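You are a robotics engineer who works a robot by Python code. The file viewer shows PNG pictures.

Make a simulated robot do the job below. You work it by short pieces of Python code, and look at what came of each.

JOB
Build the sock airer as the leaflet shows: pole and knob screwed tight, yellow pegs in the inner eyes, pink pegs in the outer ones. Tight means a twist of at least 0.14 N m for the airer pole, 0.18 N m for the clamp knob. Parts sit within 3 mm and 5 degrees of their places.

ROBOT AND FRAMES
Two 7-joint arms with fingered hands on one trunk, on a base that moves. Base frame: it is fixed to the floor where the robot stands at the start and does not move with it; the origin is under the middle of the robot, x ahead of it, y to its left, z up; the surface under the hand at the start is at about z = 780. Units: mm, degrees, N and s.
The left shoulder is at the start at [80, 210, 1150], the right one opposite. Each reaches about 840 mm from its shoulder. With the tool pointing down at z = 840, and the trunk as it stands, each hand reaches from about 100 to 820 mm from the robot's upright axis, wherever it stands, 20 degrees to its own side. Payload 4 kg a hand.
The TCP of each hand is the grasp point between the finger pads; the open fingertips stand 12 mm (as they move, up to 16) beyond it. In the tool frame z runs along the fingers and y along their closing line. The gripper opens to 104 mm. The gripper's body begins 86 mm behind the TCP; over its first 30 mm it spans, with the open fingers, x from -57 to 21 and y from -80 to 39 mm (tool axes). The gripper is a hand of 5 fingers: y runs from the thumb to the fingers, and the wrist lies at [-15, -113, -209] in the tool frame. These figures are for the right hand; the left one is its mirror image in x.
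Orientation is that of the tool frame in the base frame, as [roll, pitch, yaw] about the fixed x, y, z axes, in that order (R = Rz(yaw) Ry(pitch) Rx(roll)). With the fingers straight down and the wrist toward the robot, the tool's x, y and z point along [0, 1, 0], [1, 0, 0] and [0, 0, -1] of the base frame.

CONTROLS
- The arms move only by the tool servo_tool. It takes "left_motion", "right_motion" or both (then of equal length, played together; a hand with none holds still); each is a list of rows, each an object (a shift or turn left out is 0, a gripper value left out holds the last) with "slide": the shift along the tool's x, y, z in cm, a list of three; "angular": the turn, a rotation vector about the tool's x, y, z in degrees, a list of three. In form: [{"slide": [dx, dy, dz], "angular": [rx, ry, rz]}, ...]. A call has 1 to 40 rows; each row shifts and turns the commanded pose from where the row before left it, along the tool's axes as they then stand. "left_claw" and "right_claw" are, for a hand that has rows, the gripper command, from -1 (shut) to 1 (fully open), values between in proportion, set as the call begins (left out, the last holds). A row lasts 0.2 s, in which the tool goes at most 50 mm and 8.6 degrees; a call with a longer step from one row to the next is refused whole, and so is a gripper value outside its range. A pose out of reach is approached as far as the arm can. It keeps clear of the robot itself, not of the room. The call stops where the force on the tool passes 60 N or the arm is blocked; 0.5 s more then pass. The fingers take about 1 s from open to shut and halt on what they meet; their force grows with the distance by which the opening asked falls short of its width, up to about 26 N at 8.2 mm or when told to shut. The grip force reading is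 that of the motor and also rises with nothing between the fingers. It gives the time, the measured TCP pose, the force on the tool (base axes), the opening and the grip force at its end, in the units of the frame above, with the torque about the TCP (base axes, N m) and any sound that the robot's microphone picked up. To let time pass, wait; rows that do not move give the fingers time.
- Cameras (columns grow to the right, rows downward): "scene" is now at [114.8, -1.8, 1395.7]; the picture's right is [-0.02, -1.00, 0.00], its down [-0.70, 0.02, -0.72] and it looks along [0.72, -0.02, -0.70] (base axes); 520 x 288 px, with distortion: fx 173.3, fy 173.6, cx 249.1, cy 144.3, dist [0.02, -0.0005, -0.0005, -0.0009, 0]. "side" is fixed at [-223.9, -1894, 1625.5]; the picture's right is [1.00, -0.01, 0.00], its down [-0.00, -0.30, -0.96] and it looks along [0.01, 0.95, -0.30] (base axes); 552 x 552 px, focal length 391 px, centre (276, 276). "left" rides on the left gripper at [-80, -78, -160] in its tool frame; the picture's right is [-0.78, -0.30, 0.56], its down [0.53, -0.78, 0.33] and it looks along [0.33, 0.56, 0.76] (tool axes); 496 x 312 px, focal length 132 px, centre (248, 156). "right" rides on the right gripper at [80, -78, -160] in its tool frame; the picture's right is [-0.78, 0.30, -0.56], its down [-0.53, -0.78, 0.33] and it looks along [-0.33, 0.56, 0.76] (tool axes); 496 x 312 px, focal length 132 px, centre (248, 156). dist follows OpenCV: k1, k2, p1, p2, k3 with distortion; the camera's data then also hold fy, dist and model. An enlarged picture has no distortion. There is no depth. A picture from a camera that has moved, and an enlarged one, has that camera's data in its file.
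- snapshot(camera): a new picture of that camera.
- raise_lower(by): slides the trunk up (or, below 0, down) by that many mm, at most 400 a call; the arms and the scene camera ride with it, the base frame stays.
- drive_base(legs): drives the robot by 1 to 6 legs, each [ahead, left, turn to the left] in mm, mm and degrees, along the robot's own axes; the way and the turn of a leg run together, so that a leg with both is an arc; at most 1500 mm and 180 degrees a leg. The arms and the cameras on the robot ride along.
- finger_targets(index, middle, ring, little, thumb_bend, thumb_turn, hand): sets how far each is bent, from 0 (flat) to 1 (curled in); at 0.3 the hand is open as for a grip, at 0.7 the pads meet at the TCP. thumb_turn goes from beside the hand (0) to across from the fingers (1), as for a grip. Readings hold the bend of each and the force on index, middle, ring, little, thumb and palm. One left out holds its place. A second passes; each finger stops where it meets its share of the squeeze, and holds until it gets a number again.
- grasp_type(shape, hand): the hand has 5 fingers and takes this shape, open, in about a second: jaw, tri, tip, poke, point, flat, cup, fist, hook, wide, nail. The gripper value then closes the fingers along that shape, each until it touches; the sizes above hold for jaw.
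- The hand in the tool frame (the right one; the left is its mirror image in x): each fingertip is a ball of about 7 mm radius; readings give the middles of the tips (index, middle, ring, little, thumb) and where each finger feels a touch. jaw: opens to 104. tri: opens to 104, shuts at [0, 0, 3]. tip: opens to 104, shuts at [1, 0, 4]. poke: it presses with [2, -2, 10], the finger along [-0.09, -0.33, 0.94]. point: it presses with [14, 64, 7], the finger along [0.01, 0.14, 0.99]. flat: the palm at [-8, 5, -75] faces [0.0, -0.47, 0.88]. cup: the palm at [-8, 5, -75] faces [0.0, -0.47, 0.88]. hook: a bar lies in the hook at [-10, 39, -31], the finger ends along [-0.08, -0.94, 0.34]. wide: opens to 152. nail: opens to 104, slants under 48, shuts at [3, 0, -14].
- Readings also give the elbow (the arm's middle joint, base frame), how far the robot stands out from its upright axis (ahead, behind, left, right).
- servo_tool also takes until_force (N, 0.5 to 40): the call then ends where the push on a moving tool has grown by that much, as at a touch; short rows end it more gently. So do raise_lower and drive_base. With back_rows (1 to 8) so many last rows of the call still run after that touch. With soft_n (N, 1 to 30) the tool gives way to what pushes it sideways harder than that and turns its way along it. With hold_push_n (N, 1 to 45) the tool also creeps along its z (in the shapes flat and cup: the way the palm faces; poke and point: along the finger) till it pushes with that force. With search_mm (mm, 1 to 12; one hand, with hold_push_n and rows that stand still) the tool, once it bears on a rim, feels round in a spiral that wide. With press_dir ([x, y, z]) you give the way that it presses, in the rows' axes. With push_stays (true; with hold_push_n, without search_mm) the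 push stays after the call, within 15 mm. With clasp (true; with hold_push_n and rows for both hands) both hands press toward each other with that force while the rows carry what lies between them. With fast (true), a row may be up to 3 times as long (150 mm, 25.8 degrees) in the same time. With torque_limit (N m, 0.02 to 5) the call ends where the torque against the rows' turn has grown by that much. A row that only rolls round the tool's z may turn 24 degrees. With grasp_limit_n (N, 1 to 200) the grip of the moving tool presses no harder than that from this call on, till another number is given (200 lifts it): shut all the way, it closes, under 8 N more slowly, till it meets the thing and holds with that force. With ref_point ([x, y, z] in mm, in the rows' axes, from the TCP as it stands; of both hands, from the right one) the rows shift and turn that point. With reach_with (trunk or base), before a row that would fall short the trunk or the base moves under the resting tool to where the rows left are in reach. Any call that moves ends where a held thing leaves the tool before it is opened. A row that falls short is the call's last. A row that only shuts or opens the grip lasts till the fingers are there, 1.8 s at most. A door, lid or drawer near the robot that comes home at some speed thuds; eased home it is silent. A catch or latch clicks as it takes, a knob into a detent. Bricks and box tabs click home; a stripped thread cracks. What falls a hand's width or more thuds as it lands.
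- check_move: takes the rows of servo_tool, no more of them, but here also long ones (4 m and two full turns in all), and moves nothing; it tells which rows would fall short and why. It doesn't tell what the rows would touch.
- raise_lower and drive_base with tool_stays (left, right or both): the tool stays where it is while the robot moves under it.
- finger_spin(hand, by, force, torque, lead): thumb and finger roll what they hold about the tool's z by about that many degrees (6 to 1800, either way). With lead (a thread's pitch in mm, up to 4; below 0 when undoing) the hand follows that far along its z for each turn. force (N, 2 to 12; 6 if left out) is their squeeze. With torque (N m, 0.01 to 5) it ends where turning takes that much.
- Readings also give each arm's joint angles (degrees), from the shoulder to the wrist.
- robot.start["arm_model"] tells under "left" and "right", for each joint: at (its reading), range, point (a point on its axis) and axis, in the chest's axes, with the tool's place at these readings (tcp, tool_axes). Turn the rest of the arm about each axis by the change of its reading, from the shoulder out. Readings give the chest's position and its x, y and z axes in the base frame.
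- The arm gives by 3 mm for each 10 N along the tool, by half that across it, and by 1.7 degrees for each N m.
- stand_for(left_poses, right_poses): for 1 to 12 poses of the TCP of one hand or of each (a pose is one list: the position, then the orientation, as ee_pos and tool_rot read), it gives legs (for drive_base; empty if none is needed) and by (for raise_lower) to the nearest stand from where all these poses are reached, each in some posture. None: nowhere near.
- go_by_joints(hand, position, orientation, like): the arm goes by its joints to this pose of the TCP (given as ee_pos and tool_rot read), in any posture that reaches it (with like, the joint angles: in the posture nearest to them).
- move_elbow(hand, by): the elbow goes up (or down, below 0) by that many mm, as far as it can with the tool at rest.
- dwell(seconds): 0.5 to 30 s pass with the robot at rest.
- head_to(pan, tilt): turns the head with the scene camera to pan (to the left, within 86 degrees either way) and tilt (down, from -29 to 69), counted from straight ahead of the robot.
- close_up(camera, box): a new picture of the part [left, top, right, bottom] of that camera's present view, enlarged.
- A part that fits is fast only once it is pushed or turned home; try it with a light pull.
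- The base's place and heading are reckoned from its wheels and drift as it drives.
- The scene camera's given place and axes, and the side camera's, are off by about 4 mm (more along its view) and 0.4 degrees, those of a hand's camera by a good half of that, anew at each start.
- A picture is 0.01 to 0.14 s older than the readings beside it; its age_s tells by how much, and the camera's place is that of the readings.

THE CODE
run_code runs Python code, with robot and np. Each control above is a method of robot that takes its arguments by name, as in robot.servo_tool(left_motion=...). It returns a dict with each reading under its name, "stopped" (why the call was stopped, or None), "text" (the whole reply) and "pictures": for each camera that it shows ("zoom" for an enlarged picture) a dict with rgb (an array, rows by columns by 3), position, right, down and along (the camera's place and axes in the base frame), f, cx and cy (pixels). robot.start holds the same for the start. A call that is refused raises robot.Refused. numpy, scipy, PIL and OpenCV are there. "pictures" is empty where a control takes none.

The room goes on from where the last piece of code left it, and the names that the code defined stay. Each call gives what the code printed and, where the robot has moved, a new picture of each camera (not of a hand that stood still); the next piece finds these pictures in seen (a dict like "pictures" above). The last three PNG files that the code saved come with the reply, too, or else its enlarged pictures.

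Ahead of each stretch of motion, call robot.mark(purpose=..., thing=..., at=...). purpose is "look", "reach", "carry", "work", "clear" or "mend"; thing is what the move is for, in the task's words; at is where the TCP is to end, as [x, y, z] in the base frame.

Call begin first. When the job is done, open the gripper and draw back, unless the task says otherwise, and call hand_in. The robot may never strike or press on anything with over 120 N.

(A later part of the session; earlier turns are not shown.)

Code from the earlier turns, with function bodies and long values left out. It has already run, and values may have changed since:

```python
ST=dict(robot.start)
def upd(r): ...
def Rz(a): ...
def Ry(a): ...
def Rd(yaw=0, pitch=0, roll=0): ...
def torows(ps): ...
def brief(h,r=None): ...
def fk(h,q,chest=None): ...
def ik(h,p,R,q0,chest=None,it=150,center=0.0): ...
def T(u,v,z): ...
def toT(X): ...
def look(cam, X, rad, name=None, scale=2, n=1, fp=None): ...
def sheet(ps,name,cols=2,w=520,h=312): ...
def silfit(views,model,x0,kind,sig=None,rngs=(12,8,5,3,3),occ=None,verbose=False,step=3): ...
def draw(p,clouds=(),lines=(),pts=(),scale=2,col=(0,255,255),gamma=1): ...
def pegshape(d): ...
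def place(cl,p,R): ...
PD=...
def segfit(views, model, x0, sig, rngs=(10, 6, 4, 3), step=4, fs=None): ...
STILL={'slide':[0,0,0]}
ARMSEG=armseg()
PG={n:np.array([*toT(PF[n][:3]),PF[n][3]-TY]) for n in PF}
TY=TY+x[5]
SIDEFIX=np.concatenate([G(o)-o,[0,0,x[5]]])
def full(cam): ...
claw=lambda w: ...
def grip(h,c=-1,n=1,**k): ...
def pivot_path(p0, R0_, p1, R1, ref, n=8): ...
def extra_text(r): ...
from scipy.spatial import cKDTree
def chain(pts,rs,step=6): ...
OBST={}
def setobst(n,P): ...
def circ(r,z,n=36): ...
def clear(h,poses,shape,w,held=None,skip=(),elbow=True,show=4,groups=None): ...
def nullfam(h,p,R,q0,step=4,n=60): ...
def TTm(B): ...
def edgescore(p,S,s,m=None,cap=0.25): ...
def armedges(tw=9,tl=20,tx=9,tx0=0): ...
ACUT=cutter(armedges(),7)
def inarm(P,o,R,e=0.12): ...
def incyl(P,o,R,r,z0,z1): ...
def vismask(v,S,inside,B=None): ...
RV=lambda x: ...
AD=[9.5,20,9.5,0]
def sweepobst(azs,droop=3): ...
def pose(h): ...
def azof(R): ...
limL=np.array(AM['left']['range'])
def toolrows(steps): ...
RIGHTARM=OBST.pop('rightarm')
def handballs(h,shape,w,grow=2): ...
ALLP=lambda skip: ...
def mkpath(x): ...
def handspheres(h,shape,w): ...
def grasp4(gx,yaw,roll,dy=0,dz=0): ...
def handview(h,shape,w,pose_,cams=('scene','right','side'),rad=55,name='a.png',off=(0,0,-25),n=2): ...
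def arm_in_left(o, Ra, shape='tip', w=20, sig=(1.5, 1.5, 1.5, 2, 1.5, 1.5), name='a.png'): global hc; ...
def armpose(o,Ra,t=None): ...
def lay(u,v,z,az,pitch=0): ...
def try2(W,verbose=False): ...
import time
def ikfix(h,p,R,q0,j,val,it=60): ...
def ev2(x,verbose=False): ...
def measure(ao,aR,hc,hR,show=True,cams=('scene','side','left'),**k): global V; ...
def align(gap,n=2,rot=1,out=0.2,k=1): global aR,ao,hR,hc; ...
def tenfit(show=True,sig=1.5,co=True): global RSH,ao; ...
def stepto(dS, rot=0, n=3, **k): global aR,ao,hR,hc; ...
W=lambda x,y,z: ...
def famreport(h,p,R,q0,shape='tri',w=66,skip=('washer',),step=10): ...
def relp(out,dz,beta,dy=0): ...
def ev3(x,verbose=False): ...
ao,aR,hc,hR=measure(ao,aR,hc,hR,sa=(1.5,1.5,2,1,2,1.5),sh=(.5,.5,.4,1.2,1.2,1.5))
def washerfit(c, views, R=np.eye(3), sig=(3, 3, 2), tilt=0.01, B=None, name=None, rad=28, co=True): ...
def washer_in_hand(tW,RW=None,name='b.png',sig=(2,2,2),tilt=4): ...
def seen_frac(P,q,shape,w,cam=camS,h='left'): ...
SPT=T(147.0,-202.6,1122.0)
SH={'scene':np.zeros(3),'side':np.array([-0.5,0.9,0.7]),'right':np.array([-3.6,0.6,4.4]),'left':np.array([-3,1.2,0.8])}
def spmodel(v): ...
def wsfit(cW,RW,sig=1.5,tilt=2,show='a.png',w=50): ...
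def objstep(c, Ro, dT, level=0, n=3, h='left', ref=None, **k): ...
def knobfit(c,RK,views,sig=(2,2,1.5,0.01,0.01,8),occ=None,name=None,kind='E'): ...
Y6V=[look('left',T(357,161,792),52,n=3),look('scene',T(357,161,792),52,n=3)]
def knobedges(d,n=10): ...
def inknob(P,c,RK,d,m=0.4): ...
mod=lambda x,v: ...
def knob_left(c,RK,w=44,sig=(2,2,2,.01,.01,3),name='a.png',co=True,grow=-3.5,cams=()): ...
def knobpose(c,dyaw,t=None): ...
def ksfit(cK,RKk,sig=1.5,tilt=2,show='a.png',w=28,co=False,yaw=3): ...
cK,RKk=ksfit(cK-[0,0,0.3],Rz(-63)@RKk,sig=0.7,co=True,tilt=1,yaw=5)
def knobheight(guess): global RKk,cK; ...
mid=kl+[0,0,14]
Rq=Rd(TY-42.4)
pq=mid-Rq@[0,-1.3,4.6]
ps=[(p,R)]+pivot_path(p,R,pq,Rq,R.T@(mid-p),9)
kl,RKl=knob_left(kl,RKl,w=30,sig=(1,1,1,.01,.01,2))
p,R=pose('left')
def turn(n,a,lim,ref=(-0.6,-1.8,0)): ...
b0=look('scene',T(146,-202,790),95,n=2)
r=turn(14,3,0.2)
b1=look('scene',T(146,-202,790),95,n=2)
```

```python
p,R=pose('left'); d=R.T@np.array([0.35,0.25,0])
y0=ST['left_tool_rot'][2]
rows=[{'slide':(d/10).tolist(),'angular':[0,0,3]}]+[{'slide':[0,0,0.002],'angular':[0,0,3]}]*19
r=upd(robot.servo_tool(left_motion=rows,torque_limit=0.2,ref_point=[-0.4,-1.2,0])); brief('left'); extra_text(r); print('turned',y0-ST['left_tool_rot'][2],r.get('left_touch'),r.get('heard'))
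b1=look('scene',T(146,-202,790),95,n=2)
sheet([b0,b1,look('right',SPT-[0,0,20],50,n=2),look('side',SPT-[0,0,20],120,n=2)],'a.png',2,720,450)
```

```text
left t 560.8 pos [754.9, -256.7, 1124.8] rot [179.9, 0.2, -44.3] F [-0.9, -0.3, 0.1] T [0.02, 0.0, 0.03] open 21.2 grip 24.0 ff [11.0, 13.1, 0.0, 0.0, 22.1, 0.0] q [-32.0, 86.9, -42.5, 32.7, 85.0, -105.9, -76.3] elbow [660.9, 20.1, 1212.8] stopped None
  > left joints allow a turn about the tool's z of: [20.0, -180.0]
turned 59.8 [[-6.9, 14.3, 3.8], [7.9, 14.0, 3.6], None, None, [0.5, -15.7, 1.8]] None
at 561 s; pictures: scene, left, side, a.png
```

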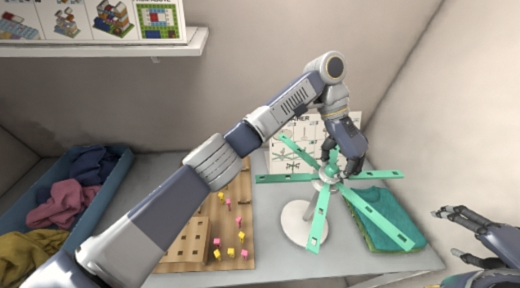

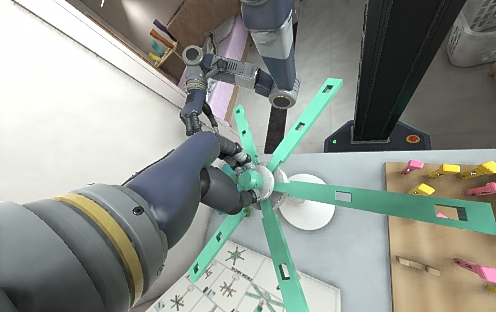

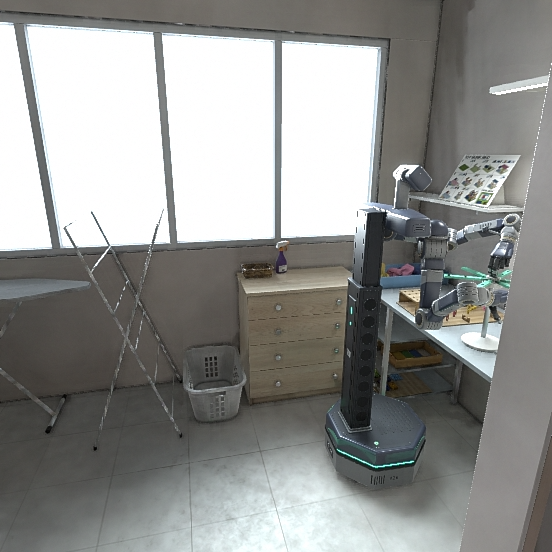

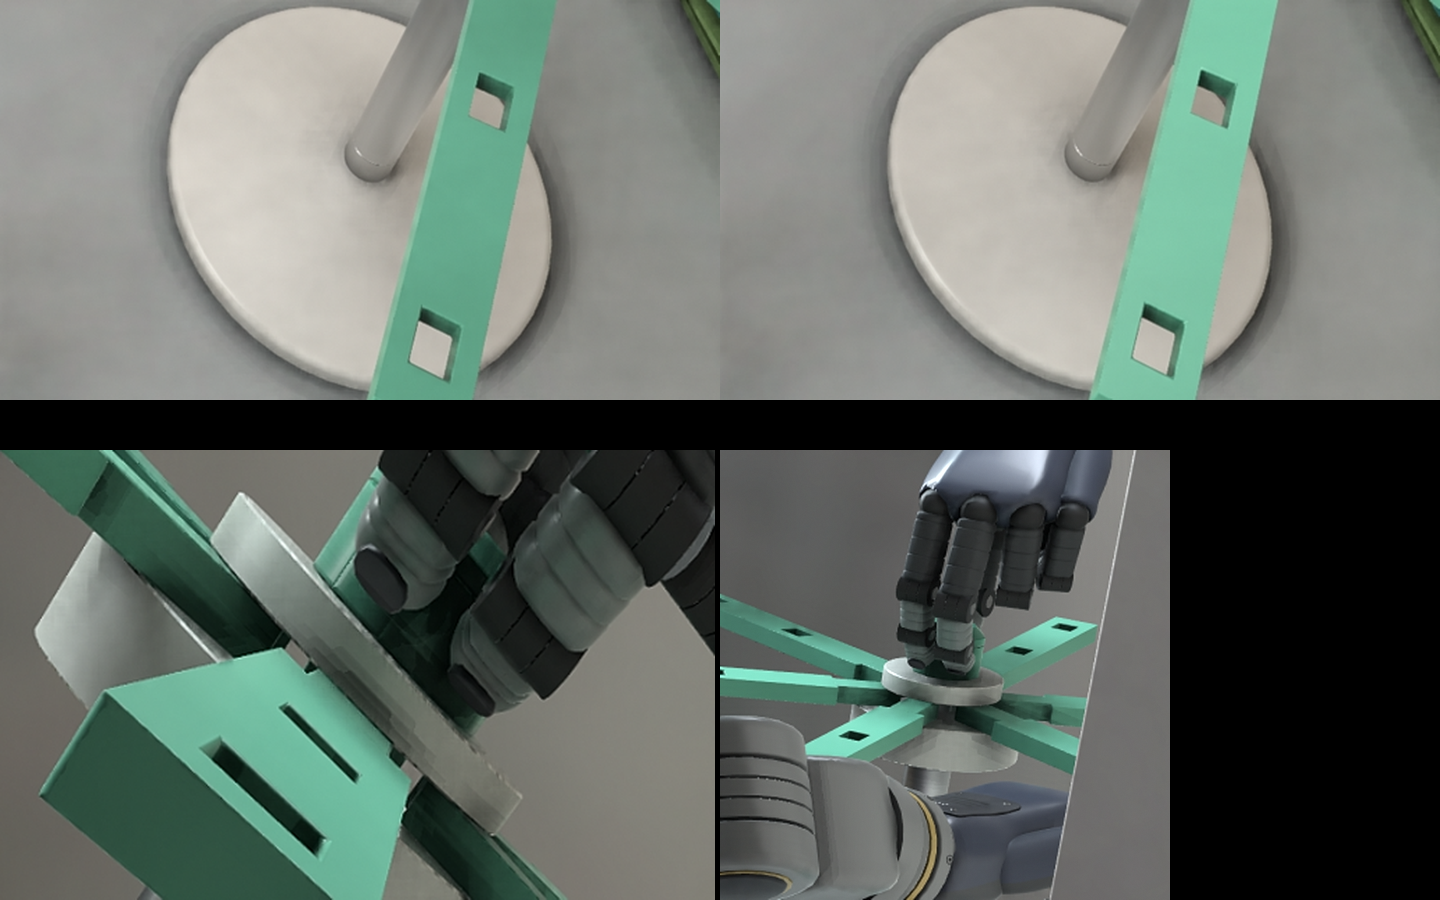

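```python
def regrip_knob(back=108):
    global kl,RKl
    r=upd(robot.servo_tool(left_motion=[STILL],left_claw=claw(42)))
    p,R=pose('left'); kl,RKl=knob_left(p+R@[-0.6,-1.8,4.5]-[0,0,14],Rz(ST['left_tool_rot'][2]-90+18),w=42,sig=(1.5,1.5,1.5,.01,.01,8),name=None); mid=kl+[0,0,14]
    yaw=ST['left_tool_rot'][2]-90-TY+back; fl=azof(RKl)+18; yaw=yaw+((fl-yaw+18)%36-18); print('yaw',yaw)
    Rq=Rd(TY+yaw); pq=mid-Rq@[0.3,-0.3,4.2]
    ps=[(p,R)]+pivot_path(p,R,pq,Rq,R.T@(mid-p),14); assert 'every row' in robot.check_move(left_motion=torows(ps))['text']
    r=upd(robot.servo_tool(left_motion=torows(ps))); brief('left'); print(r.get('left_touch'))
    kl,RKl=knob_left(kl,RKl,w=42,sig=(1.5,1.5,1.5,.01,.01,2))
regrip_knob(100)
```

```text
knob middle in tool [ 0.29 -0.65  3.98] lean [-0.  0.] bottom [ 144.66 -201.89 1106.1 ] [417] 0.77 [0.04 0.17 0.25 0.01 0.01 0.41] [0. 0. 0.]
yaw -35.39202827352588
left t 565.6 pos [755.3, -256.6, 1125.2] rot [179.8, 0.3, 64.3] F [-0.2, 0.4, 0.9] T [0.02, -0.04, 0.0] open 42.5 grip 0.1 ff [0.0, 0.0, 0.1, 0.0, 0.0, 0.0] q [-25.3, 77.1, -54.2, 81.5, 36.4, -99.8, 49.3] elbow [663.2, 56.2, 1168.2] stopped None
None
knob middle in tool [ 1.22 -0.96  4.74] lean [-0.  0.] bottom [ 144.11 -202.52 1105.71] [481] 1.05 [0.15 0.06 0.23 0.01 0.01 0.31] [0. 0. 0.]
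at 566 s; pictures: scene, left, side, a.png
```

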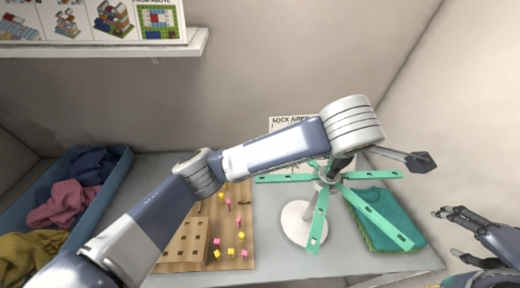

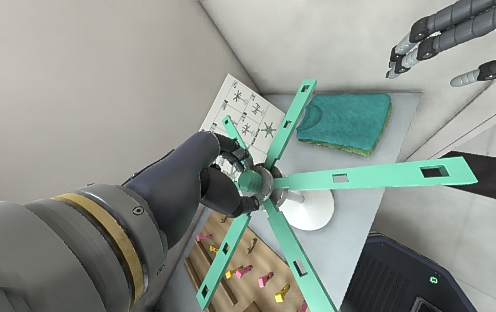

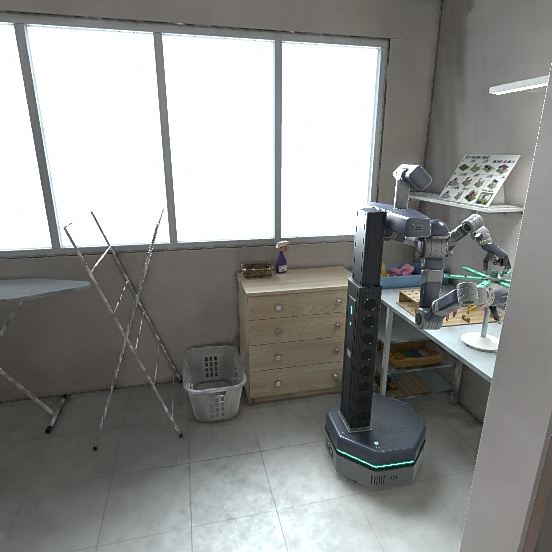

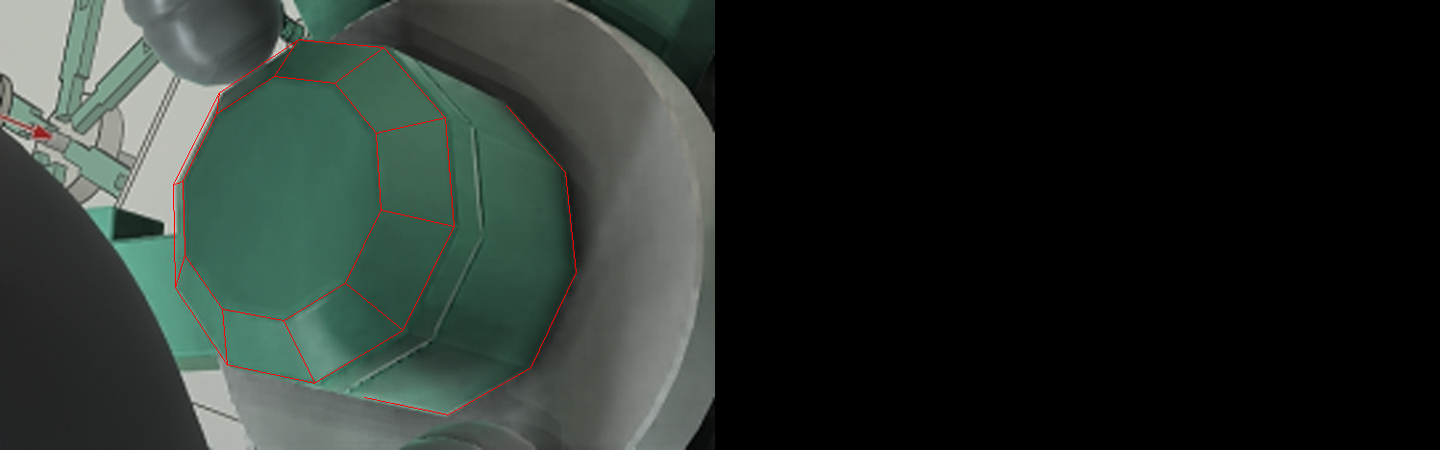

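```python
r=grip('left',-1,n=1,grasp_limit_n=24)
r=upd(robot.servo_tool(left_motion=[STILL]*3)); brief('left'); print(r.get('left_mean force'),r.get('left_touch'))
y0=ST['left_tool_rot'][2]
r=upd(robot.servo_tool(left_motion=[{'slide':[0,0,0.001],'angular':[0,0,3]}]*17,torque_limit=0.2,ref_point=[0.5,-0.7,0])); brief('left'); extra_text(r); print('turned',y0-ST['left_tool_rot'][2],r.get('left_touch'),r.get('heard'))
b1=look('scene',T(146,-202,790),95,n=2)
sheet([b0,b1,look('right',SPT-[0,0,20],50,n=2),look('side',SPT-[0,0,20],120,n=2)],'a.png',2,720,450)
```

```text
left t 567.1 pos [755.1, -256.1, 1124.8] rot [179.8, 0.4, 64.2] F [-1.0, -1.3, -0.1] T [0.01, 0.04, 0.05] open 22.4 grip 24.5 ff [11.5, 9.3, 0.0, 0.0, 21.2, 0.0] q [-25.2, 77.0, -54.3, 81.6, 36.5, -99.8, 49.1] elbow [663.3, 60.5, 1166.4] stopped None
[[-8.8, 16.9, 4.3], [10.1, 17.1, 3.1], [24.2, -6.6, -60.4], [36.0, -8.1, -65.8], [-0.2, -21.6, 3.5]] [[-7.1, 12.5, 4.2], [7.1, 14.1, 4.3], None, None, [1.2, -15.1, 2.9]]
  > left joints allow a turn about the tool's z of: [130.0, -70.0]
left t 568.0 pos [755.3, -256.3, 1124.8] rot [179.8, 0.4, 64.2] F [-1.3, -0.5, 0.3] T [0.0, 0.02, 0.01] open 21.8 grip 23.6 ff [11.3, 12.9, 0.1, 0.0, 22.6, 0.0] q [-25.2, 77.0, -54.3, 81.5, 36.5, -99.8, 49.1] elbow [663.3, 60.5, 1166.4] stopped None
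[-0.23, -0.19, -0.21] [[-6.7, 13.1, 3.7], [7.5, 13.6, 3.8], None, None, [0.2, -15.8, 2.3]]
left t 571.7 pos [754.7, -256.4, 1124.7] rot [179.9, 0.0, 13.6] F [-2.3, -0.6, -0.6] T [-0.01, -0.02, 0.13] open 21.8 grip 24.2 ff [11.4, 12.4, 0.1, 0.0, 23.9, 0.0] q [-19.1, 75.3, -47.1, 73.5, 64.3, -87.2, -7.5] elbow [664.8, 90.8, 1158.1] stopped None
  > left joints allow a turn about the tool's z of: [70.0, -120.0]
turned 50.6 [[-6.9, 13.2, 4.1], [8.6, 14.2, 3.6], None, None, [0.4, -16.4, 3.2]] None
at 572 s; pictures: scene, left, side, a.png
```

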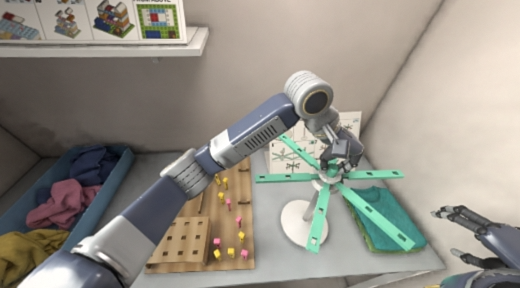

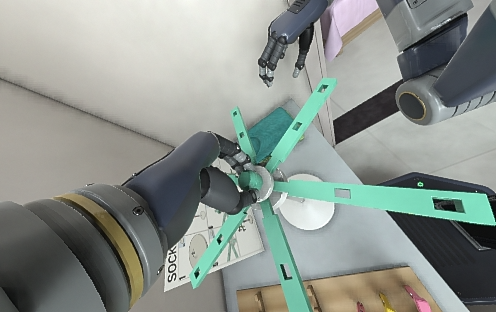

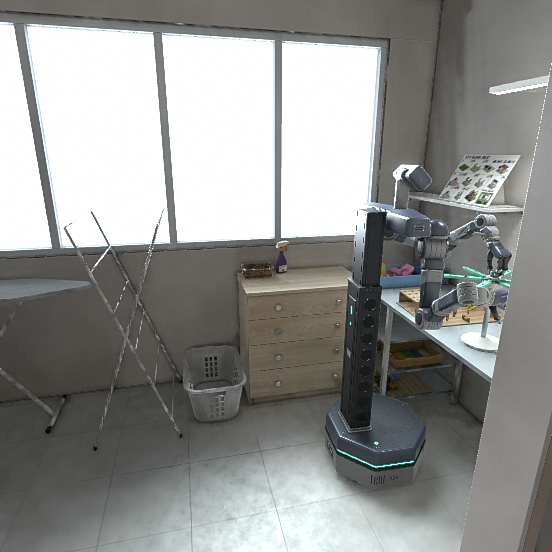

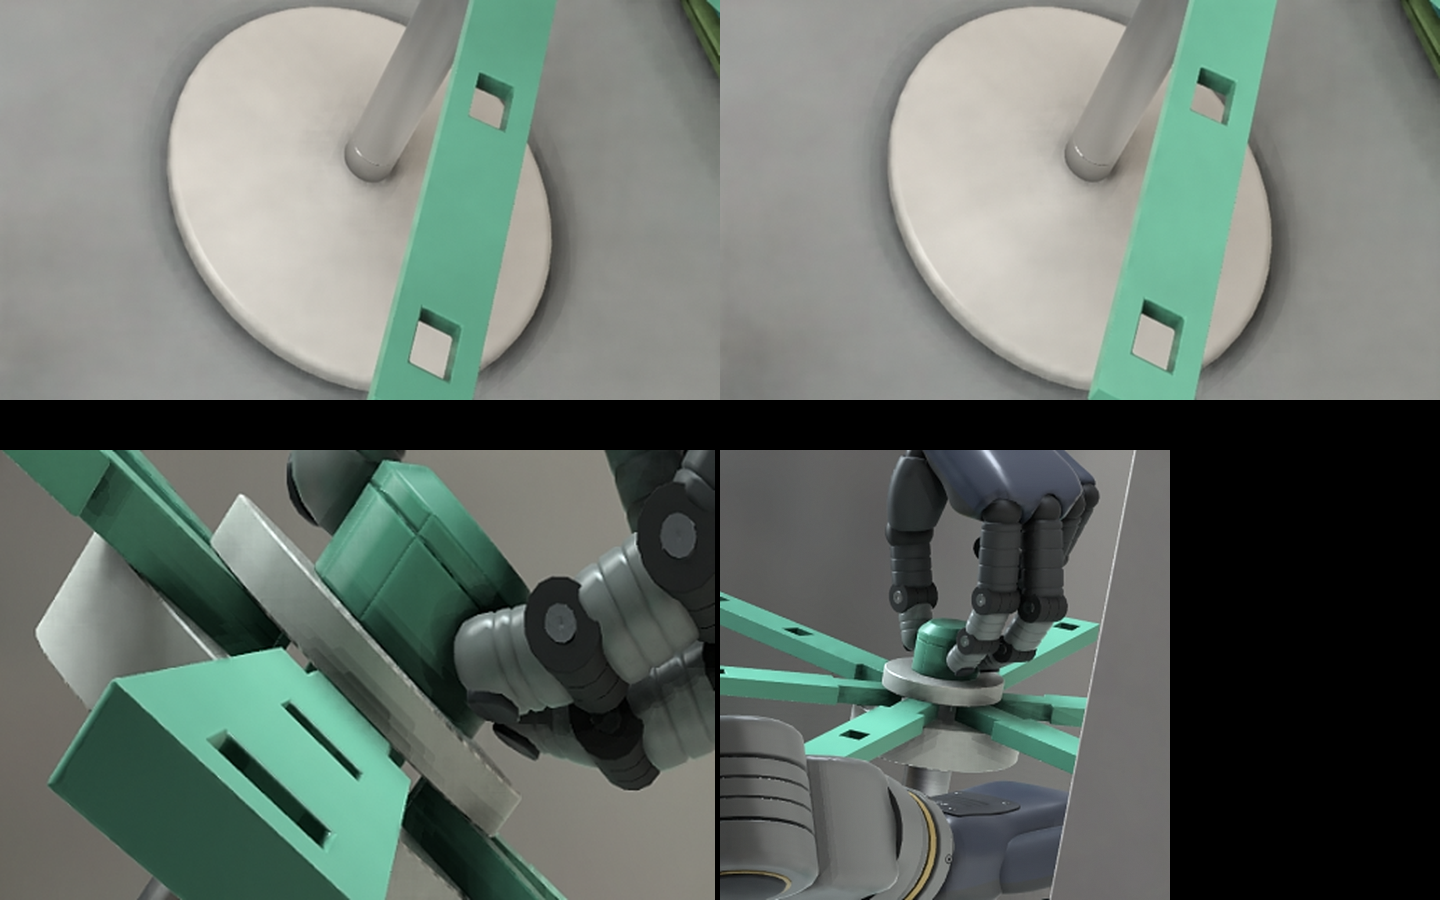

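```python
p,R=pose('left'); d=R.T@np.array([-0.35,-0.1,0]); y0=ST['left_tool_rot'][2]
rows=[{'slide':(d/10).tolist(),'angular':[0,0,2]}]+[{'slide':[0,0,0.001],'angular':[0,0,2]}]*19
r=upd(robot.servo_tool(left_motion=rows,torque_limit=0.12,ref_point=[0.5,-0.7,0])); brief('left'); extra_text(r); print('turned',y0-ST['left_tool_rot'][2],r.get('left_touch'),r.get('heard'))
s_=robot.snapshot(camera='left'); print([k for k in s_ if 'torque' in k]); print([robot.snapshot(camera='left').get('left_wrist_torque') for i in range(6)])
b1=look('scene',T(146,-202,790),95,n=2)
sheet([b0,b1,look('right',SPT-[0,0,20],50,n=2),look('side',SPT-[0,0,20],120,n=2)],'a.png',2,720,450)
```

```text
left t 579.0 pos [754.8, -256.1, 1124.9] rot [179.7, -0.1, -26.0] F [0.6, 0.5, 0.4] T [0.03, -0.03, 0.26] open 20.7 grip 24.1 ff [12.2, 14.5, 0.0, 0.0, 21.5, 0.1] q [-25.2, 81.1, -43.4, 50.2, 82.7, -97.0, -54.1] elbow [665.7, 54.4, 1188.9] stopped stopped in row 20 (left hand): the torque grew by the amount asked; the commanded pose is now the measured one
  > left joints allow a turn about the tool's z of: [40.0, -160.0]
  > stopped in row 20 (left hand): the torque grew by the amount asked; the commanded pose is now the measured one
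turned 39.6 [[-7.1, 14.1, 3.7], [6.5, 12.6, 3.3], None, None, [-0.2, -16.4, 2.6]] None
[]
[None, None, None, None, None, None]
at 579 s; pictures: scene, left, side, a.png
```

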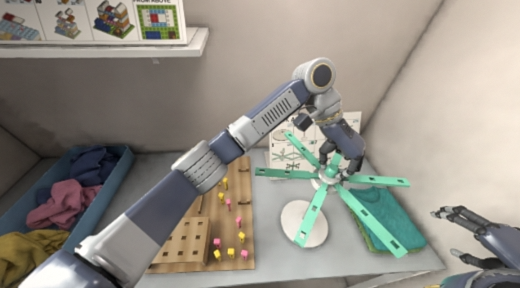

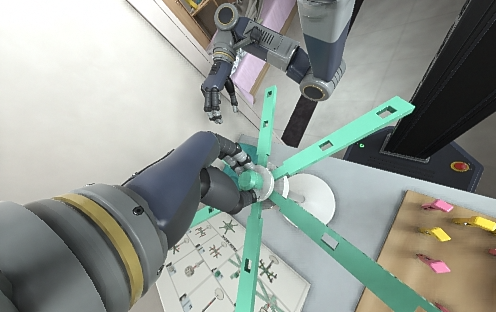

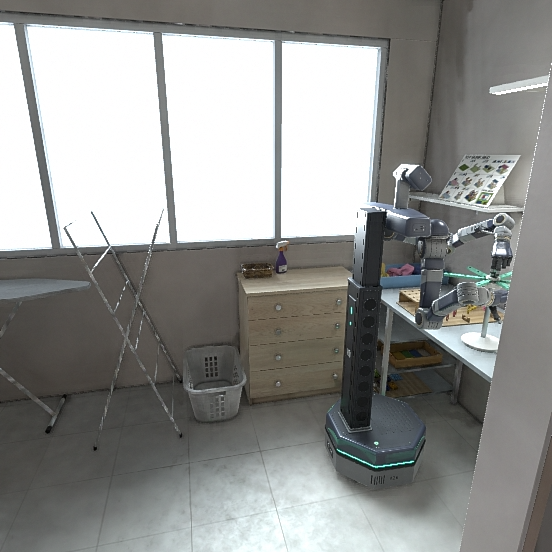

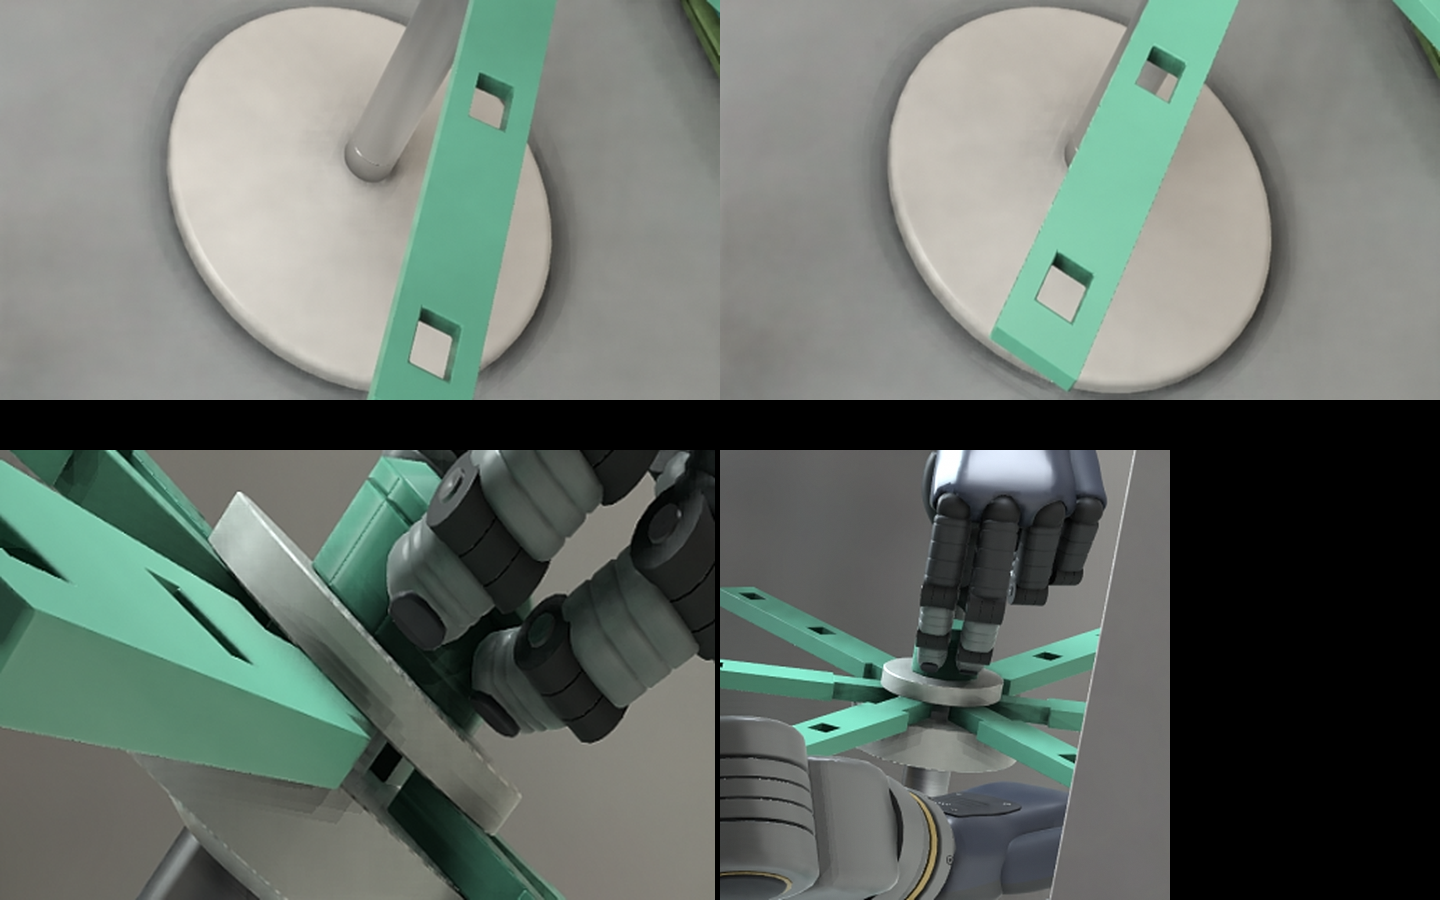

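```python
tq=[]
for i in range(3):
    r=upd(robot.dwell(seconds=0.5)); tq.append(r['left_wrist_torque'][2]); print(r['left_wrist_torque'],r.get('left_mean force'),r.get('heard'))
print(np.mean(tq))
```

```text
[-0.01, 0.03, 0.27] [0.4, 0.36, -0.21] None
[-0.03, 0.02, 0.25] [0.59, -0.02, -0.03] None
[-0.01, 0.0, 0.24] [0.15, 0.57, 0.06] None
0.25333333333333335
at 581 s; pictures: scene, side
```

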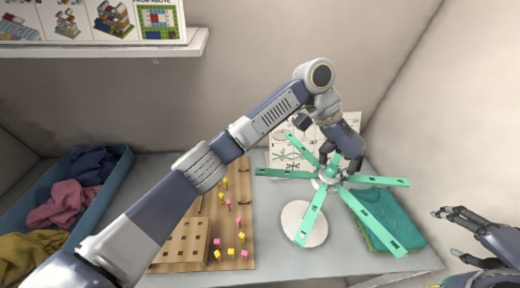

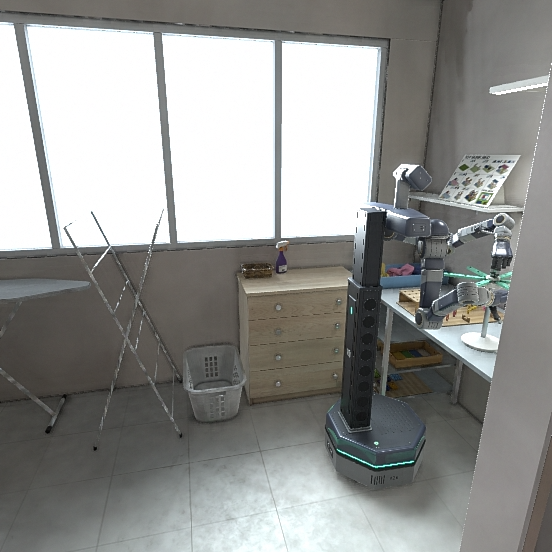

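```python
robot.mark(purpose='clear',thing='clamp knob',at=(pose('left')[0]+[0,0,50]).tolist())
r=upd(robot.servo_tool(left_motion=[STILL],left_claw=claw(44))); brief('left'); print(r.get('heard'))
print(ARMSEG.shape)
def star(c,az,lean=(0,0),droop=0):
    Rl=RV(np.cross([0,0,1.],Rz(TY)@[lean[0],lean[1],0])); return [(c+Rl@Rz(TY+az+60*k)@[26.1,0,10],Rl@Rz(TY+az+60*k)@Ry(droop)) for k in range(6)]
vS=look('scene',[hc+Rz(a)@[200,0,10] for a in range(0,360,30)],5,n=3)
A0=ACUT(armedges(*AD)); A0=A0[(A0[:,:,0].min(1)>3)&(A0[:,:,2].min(1)>-10.1)]
best=max((edgescore(vS,np.vstack([A0@R.T+o for o,R in star(T(147,-202.6,1085),a)]),2),a) for a in np.arange(14,32,0.5)); print(best)
draw(vS,lines=np.vstack([A0@R.T+o for o,R in star(T(147,-202.6,1085),best[1])]),scale=1.3).save('a.png')
```

```text
left t 582.0 pos [754.4, -256.8, 1126.6] rot [179.7, -0.2, -26.3] F [0.5, -0.5, -0.5] T [0.03, -0.03, 0.01] open 43.8 grip 0.1 ff [0.1, 0.0, 0.0, 0.0, 0.1, 0.0] q [-25.3, 81.1, -43.3, 50.1, 82.8, -97.1, -54.4] elbow [665.6, 56.8, 1187.2] stopped None
None
(16, 2, 3)
(np.float64(1448.6548747038044), np.float64(23.0))
at 582 s; pictures: scene, left, side, a.png
```

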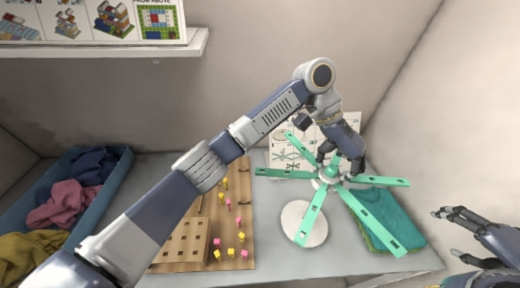

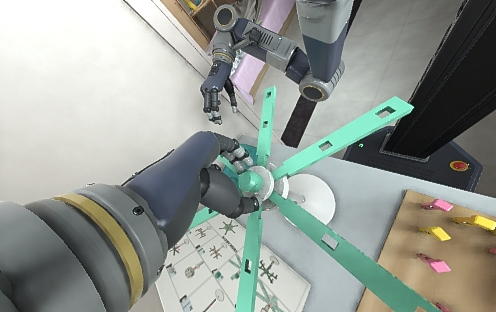

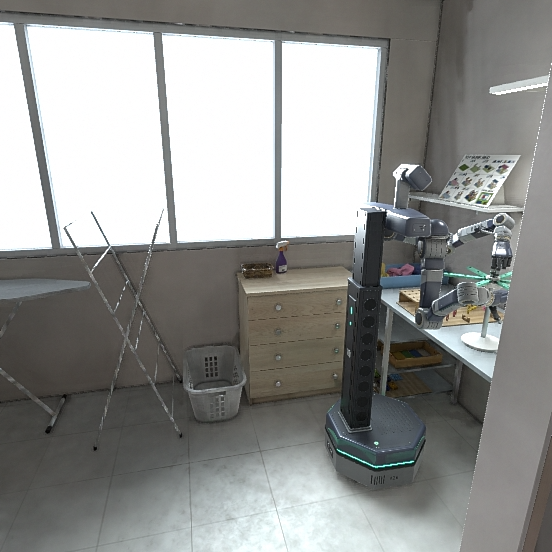

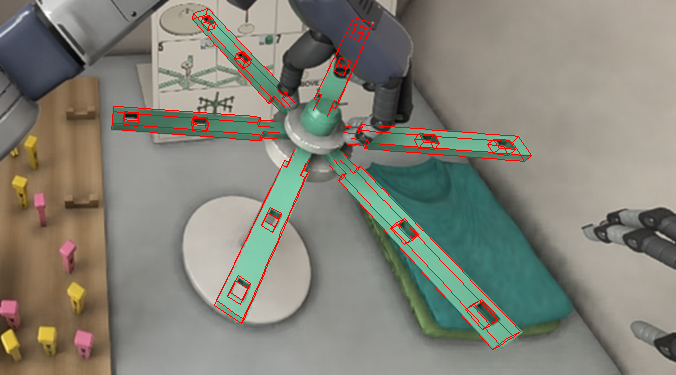

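```python
ST0=star(T(147,-202.6,1085),23.0)
Bh=handballs('left','tri',44,grow=1)
def fitstar(ST0,cams=('scene','left','side'),name='a.png',B=None):
    A0=ACUT(armedges(*AD)); A0=A0[(A0[:,:,0].min(1)>8)&(A0[:,:,2].min(1)>-10.1)]; c0=np.mean([o for o,R in ST0],0)
    inside=lambda P:np.any([inarm(P,o,R) for o,R in ST0],0)|incyl(P,c0,np.eye(3),28,0,10)|incyl(P,c0,np.eye(3),15.7,0,37)|incyl(P,c0,np.eye(3),39.8,-32,-10.1)
    vs=[];M=[]
    for c in cams:
        fp=full(c)
        for k,(o,R) in enumerate(ST0):
            try: v=look(c,[o+R@[20,0,0],o+R@[174,0,0]],14,n=2,fp=fp)
            except Exception as e: continue
            if c=='side': v['fix']=SIDEFIX
            m=vismask(v,A0@R.T+o,inside,B)
            if m.sum()>8: v['k']=k; v['A']=A0[m]; vs.append(v)
    others=[c for c in cams if c!='scene']
    def armp(x,k):
        o,R=ST0[k]; y=x[6+5*k:11+5*k]; G=RV(x[3:6]); return c0+x[:3]+G@(o+R@[y[0],y[1],0]-c0),G@R@RV(y[2:])
    def mod(x,v):
        o,R=armp(x,v['k']); S=v['A']@R.T+o
        if v['cam']!='scene': j=36+6*others.index(v['cam']); S=(S-c0)@RV(x[j+3:j+6]).T+c0+x[j:j+3]+SH[v['cam']]
        return S
    sg=np.array([1,1,1,.7,.7,1]+[.3,.3,.3,.3,1.2]*6+[2,2,2,.3,.3,.3]*len(others))
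    x,info=segfit(vs,mod,np.zeros(len(sg)),sg,rngs=(8,5,3,3),step=4); print(info['n'],info['med'],'global',x[:6],'views',x[36:])
    out=[armp(x,k) for k in range(6)]
    for o,R in out: print('az %.1f'%azof(R),'origin',toT(o),'droop %.2f roll %.2f'%(-np.degrees(R[2,0]),np.degrees(R[2,1])),'eyes',toT(o+R@[85,0,0]),toT(o+R@[155,0,0]))
    sheet([draw(v,lines=mod(x,v),scale=1) for v in vs],name,4,360,240); return out
ARMS=fitstar(ST0,B=Bh)
```

```text
[286, 445, 254, 289, 351, 62, 232, 297, 443, 236, 49, 67, 169, 282, 398, 269, 172, 66] 0.25 global [ 0.12 -0.08 -0.04  0.03  0.08  0.03] views [ 0.27 -1.37  1.39  0.07 -0.22  0.04  4.1   7.47 -1.55  0.04  0.02 -0.02]
az 23.4 origin [ 171.5  -192.42 1094.94] droop -0.04 roll -0.23 eyes [ 249.53 -158.7  1095.  ] [ 313.78 -130.93 1095.05]
az 83.2 origin [ 150.15 -176.07 1094.97] droop -0.06 roll -1.08 eyes [ 160.19  -91.66 1095.06] [ 168.45  -22.15 1095.13]
az 143.2 origin [ 125.55 -186.39 1095.  ] droop -0.12 roll -0.00 eyes [  57.46 -135.5  1095.18] [   1.39  -93.6  1095.32]
az -156.9 origin [ 122.32 -212.91 1094.98] droop -0.07 roll 0.52 eyes [  44.13 -246.25 1095.09] [ -20.26 -273.71 1095.17]
az -96.9 origin [ 143.94 -229.16 1094.94] droop -0.05 roll 0.26 eyes [ 133.76 -313.54 1095.02] [ 125.38 -383.04 1095.08]
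az -36.9 origin [ 168.45 -218.86 1094.92] droop 0.05 roll -0.09 eyes [ 236.45 -269.86 1094.84] [ 292.45 -311.86 1094.78]
at 582 s; pictures: a.png
```

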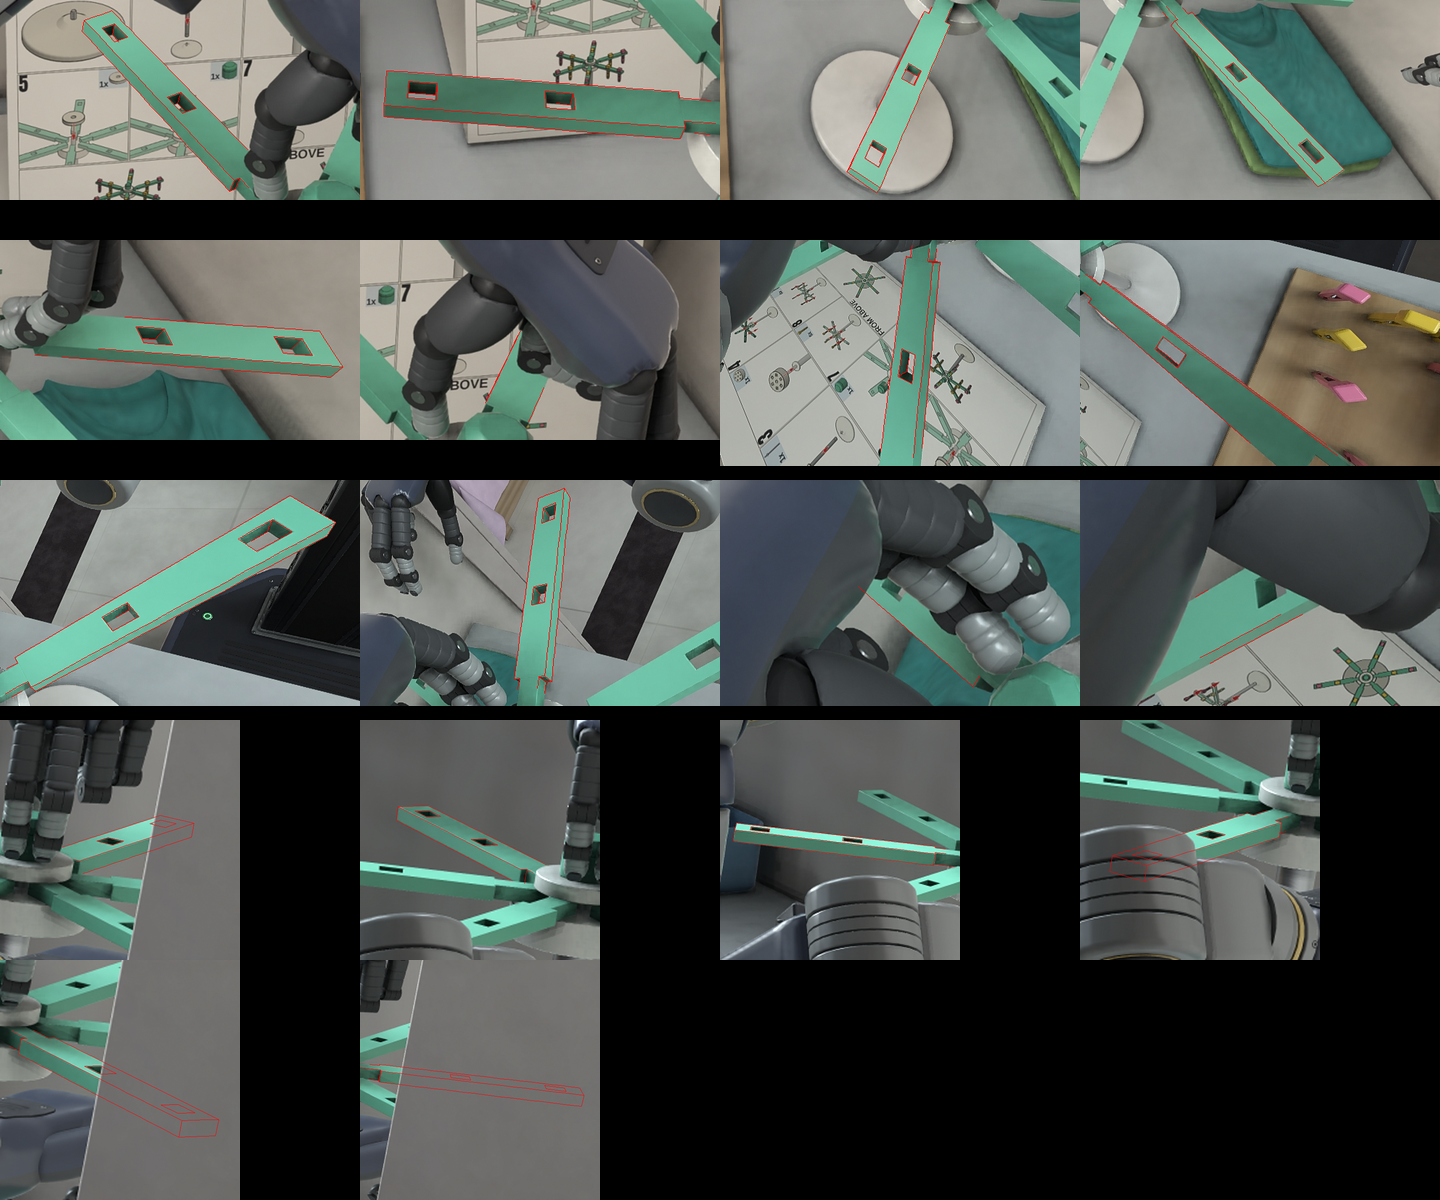

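```python
PLACED=list(ARMS); sweepobst([23.2+60*k for k in range(6)],droop=0)
setobst('knobtop',np.vstack([np.array(circ(r_,z_,24))[:,0] for r_,z_ in ((28,1105),(15,1115),(15,1127),(8,1132))])+[147,-202.6,0])
EYE={(k,j):(ARMS[k][0]+ARMS[k][1]@[x_,0,0],azof(ARMS[k][1])) for k in range(6) for j,x_ in enumerate((85,155))}
print(ST['chest position'],ST['chest axes'],ST['trunk travel left (down, up)'])
def selfballs(off=np.zeros(3)):
    B=chain([(-162,-185,1247),(-162,30,1247)],[70,70],30)+chain([(-162,30,1260),(-400,30,1260)],[70,70],30)+[[-150,25,1490,65]]+chain([(-200,28,1320),(-190,28,1450)],[35,35],30)+chain([(-410,30,700),(-410,30,1260)],[85,85],40)
    B=np.array(B,float); B[:,:3]+=off; return B
S_tip=handspheres('left','tip',24)[0]; G_tip=handspheres('left','tip',24)[1]
TREE_AIR=cKDTree(np.vstack([OBST[k].data for k in ('placed','knobtop','pole','shelf','leaflet')]))
SEEDS=[[-20,75,-45,70,60,-90,-10],[-25,77,-54,81,36,-100,49],[20,50,-80,90,30,-60,40],[-35,-3,27,120,21,-87,-30],[15,55,-40,50,66,-79,-77],[-25,85,-70,70,30,-100,110]]
def postures(p,R,off=np.zeros(3),seeds=SEEDS,step=9):
    # off: shift of the robot in tray axes
    p=p-Rz(TY)@off; out=[]; SB=selfballs()
    for s in seeds:
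        q,e,pts=ik('left',p,R,s,it=60)
        if e>1 or any(np.abs(q-o[0]).max()<12 for o in out): continue
        for q in nullfam('left',p,R,q,step=step,n=14):
            pp,RR,pts,axs=fk('left',q); L=TTm(np.array(chain([pts[5],pts[3],pts[1]],[48,62,55],35))); H=TTm(np.c_[S_tip[:,:3]@RR.T+pp,S_tip[:,3]][np.isin(G_tip,['wrist','camera'])])
            A=np.vstack([L[:-7],H]); sc=(np.linalg.norm(A[:,None,:3]-SB[None,:,:3],axis=2)-A[:,None,3]-SB[None,:,3]).min()
            sr=(RIGHTARM.query(A[:,:3])[0]-A[:,3]).min() if hasattr(RIGHTARM,'query') else 99
            A=np.vstack([L,H]); cl=(TREE_AIR.query(A[:,:3]+off)[0]-A[:,3]).min(); mg=np.minimum(q-limL[:,0],limL[:,1]-q).min()
            out.append((q,mg,sc,cl,toT(pts[3])+off))
        if out: break
    return out
def bestpost(p,R,off=np.zeros(3)):
    P=postures(p,R,off)
    if not P: return None
    return max(P,key=lambda a:min(a[1],(a[2]-10)/2,(a[3]-30)/2))
def score_(b): return -99 if b is None else min(b[1],(b[2]-10)/2,(b[3]-30)/2)
t0=time.time()
for key,(e_,az) in EYE.items():
    s=''
    for dy in (0,180,90,-90):
        yaw=(az+dy+200)%360-200; s+=' | %s%4d:'%('L' if dy in(0,180) else 'S',yaw)
        if yaw>120: continue
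        for roll in (-20,0,20):
            b=bestpost(e_+[0,0,86],Rd(TY+yaw,0,roll)); s+='%4d'%score_(b)
    print(key,np.round(toT(e_)[:2]),s)
print(time.time()-t0)
```

```text
[336.1, -99.4, 1247.9] [[0.9859, 0.1672, -0.0009], [-0.1672, 0.9859, 0.0008], [0.001, -0.0007, 1.0]] [-622.0, 218.0]
(0, 0) [ 250. -159.]  | L  23:  17  12 -99 | L-156: -99 -99  11 | S 113: -99 -99 -99 | S -66:  15  27  30
(0, 1) [ 314. -131.]  | L  23:  22  16 -99 | L-156: -99 -99 -99 | S 113: -99 -99 -99 | S -66:   5  17  28
(1, 0) [160. -92.]  | L  83:   0 -11 -99 | L -96:   6  25  34 | S-186: -99 -99   7 | S  -6:  23  12   7
(1, 1) [168. -22.]  | L  83: -32 -22 -99 | L -96: -20  12  34 | S-186: -99 -99  -5 | S  -6:  25  13   5
(2, 0) [  57. -136.]  | L 143: | L -36:  29  17  -4 | S-126:  22  27  31 | S  53:   0 -27 -99
(2, 1) [  1. -94.]  | L 143: | L -36:  15  -2 -20 | S-126:  25  29   5 | S  53: -99 -99 -28
(3, 0) [  44. -246.]  | L-156: -99  16  29 | L  23:   3   5 -99 | S -66:  36  17  -8 | S 113: -99 -99 -99
(3, 1) [ -20. -274.]  | L-156: -99  20  31 | L  23:  -9   0 -99 | S -66:  21   4  -7 | S 113: -99 -99 -99
(4, 0) [ 134. -314.]  | L -96: -99  31  34 | L  83: -99 -99 -99 | S  -6:  26  15 -99 | S-186: -99 -99 -99
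(4, 1) [ 125. -383.]  | L -96: -99 -99  21 | L  83: -99 -99 -99 | S  -6:  16 -99 -99 | S-186: -99 -99 -99
(5, 0) [ 236. -270.]  | L -36:  36  30  25 | L 143: | S  53: -99 -99 -99 | S-126: -99 -99  19
(5, 1) [ 292. -312.]  | L -36:   5 -99 -99 | L 143: | S  53: -99 -99 -99 | S-126: -99 -99 -99
22.915476322174072
at 582 s; pictures: none, as the robot has not moved
```

```python
print(PG)
PS_=pegshape(PD)
az6=np.degrees(np.arctan2(145-177,321-393))
def flatpeg(x):
    R=Rz(TY+x[3])@Ry(x[4]-90)@Rz(90+x[5]); return T(x[0],x[1],x[2]),R     # peg z points from the tip to the head
x0=np.array([393,177,793.5,az6,-3,0]); o6,R6=flatpeg(x0); print(Rz(-TY)@R6)
mod=lambda x,v:place(PS_,flatpeg(x)[0]+(x[6:9] if v['cam']=='left' else 0),flatpeg(x)[1])
x,info=silfit(Y6V,mod,np.r_[x0,-1.2,0.4,0],'Y',sig=[4,4,1,5,2,2,.5,.5,.5],rngs=(30,20,12,8,5,3)); print(x,info)
X6=x[:6]; o6,R6=flatpeg(X6); print('tip',toT(o6-R6[:,2]*79.7))
sheet([draw(v,clouds=mod(x,v),scale=1.5) for v in Y6V],'a.png',2,720,450)
```

```text
{'Y1': array([ 28.5 , 116.76, 866.04,  32.22]), 'Y2': array([ 33.87,  74.1 , 865.91,  84.94]), 'P1': array([ 27.98,  31.56, 865.94,  72.79]), 'P2': array([ 63.39, 121.01, 866.05,  86.1 ]), 'Y3': array([ 79.56,  40.06, 865.76,  53.07]), 'P3': array([131.96,  51.11, 865.76, 140.42]), 'P4': array([200.53,  91.7 , 865.66,   5.32]), 'Y4': array([229.85, 121.84, 865.65,  68.11]), 'Y5': array([298.41, 110.72, 865.49, -22.89]), 'Y6': array([339.69, 133.98, 865.38,  73.3 ]), 'P5': array([424.86, 145.52, 865.41, 148.55]), 'P6': array([168.66, 319.22, 865.61,  26.  ])}
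[[ 0.41 -0.05  0.91]
 [-0.91 -0.02  0.41]
 [ 0.   -1.   -0.05]]
[ 393.42  177.61  793.39 -155.71    3.94   -2.52   -1.31   -0.14   -0.08] {'n': [60, 167], 'med': 0.27009848354082977, 'sd': array([0.75, 0.24, 0.97, 0.12, 0.46, 0.71, 0.32, 0.35, 0.49])}
tip [320.94 144.9  787.91]
at 582 s; pictures: a.png
```

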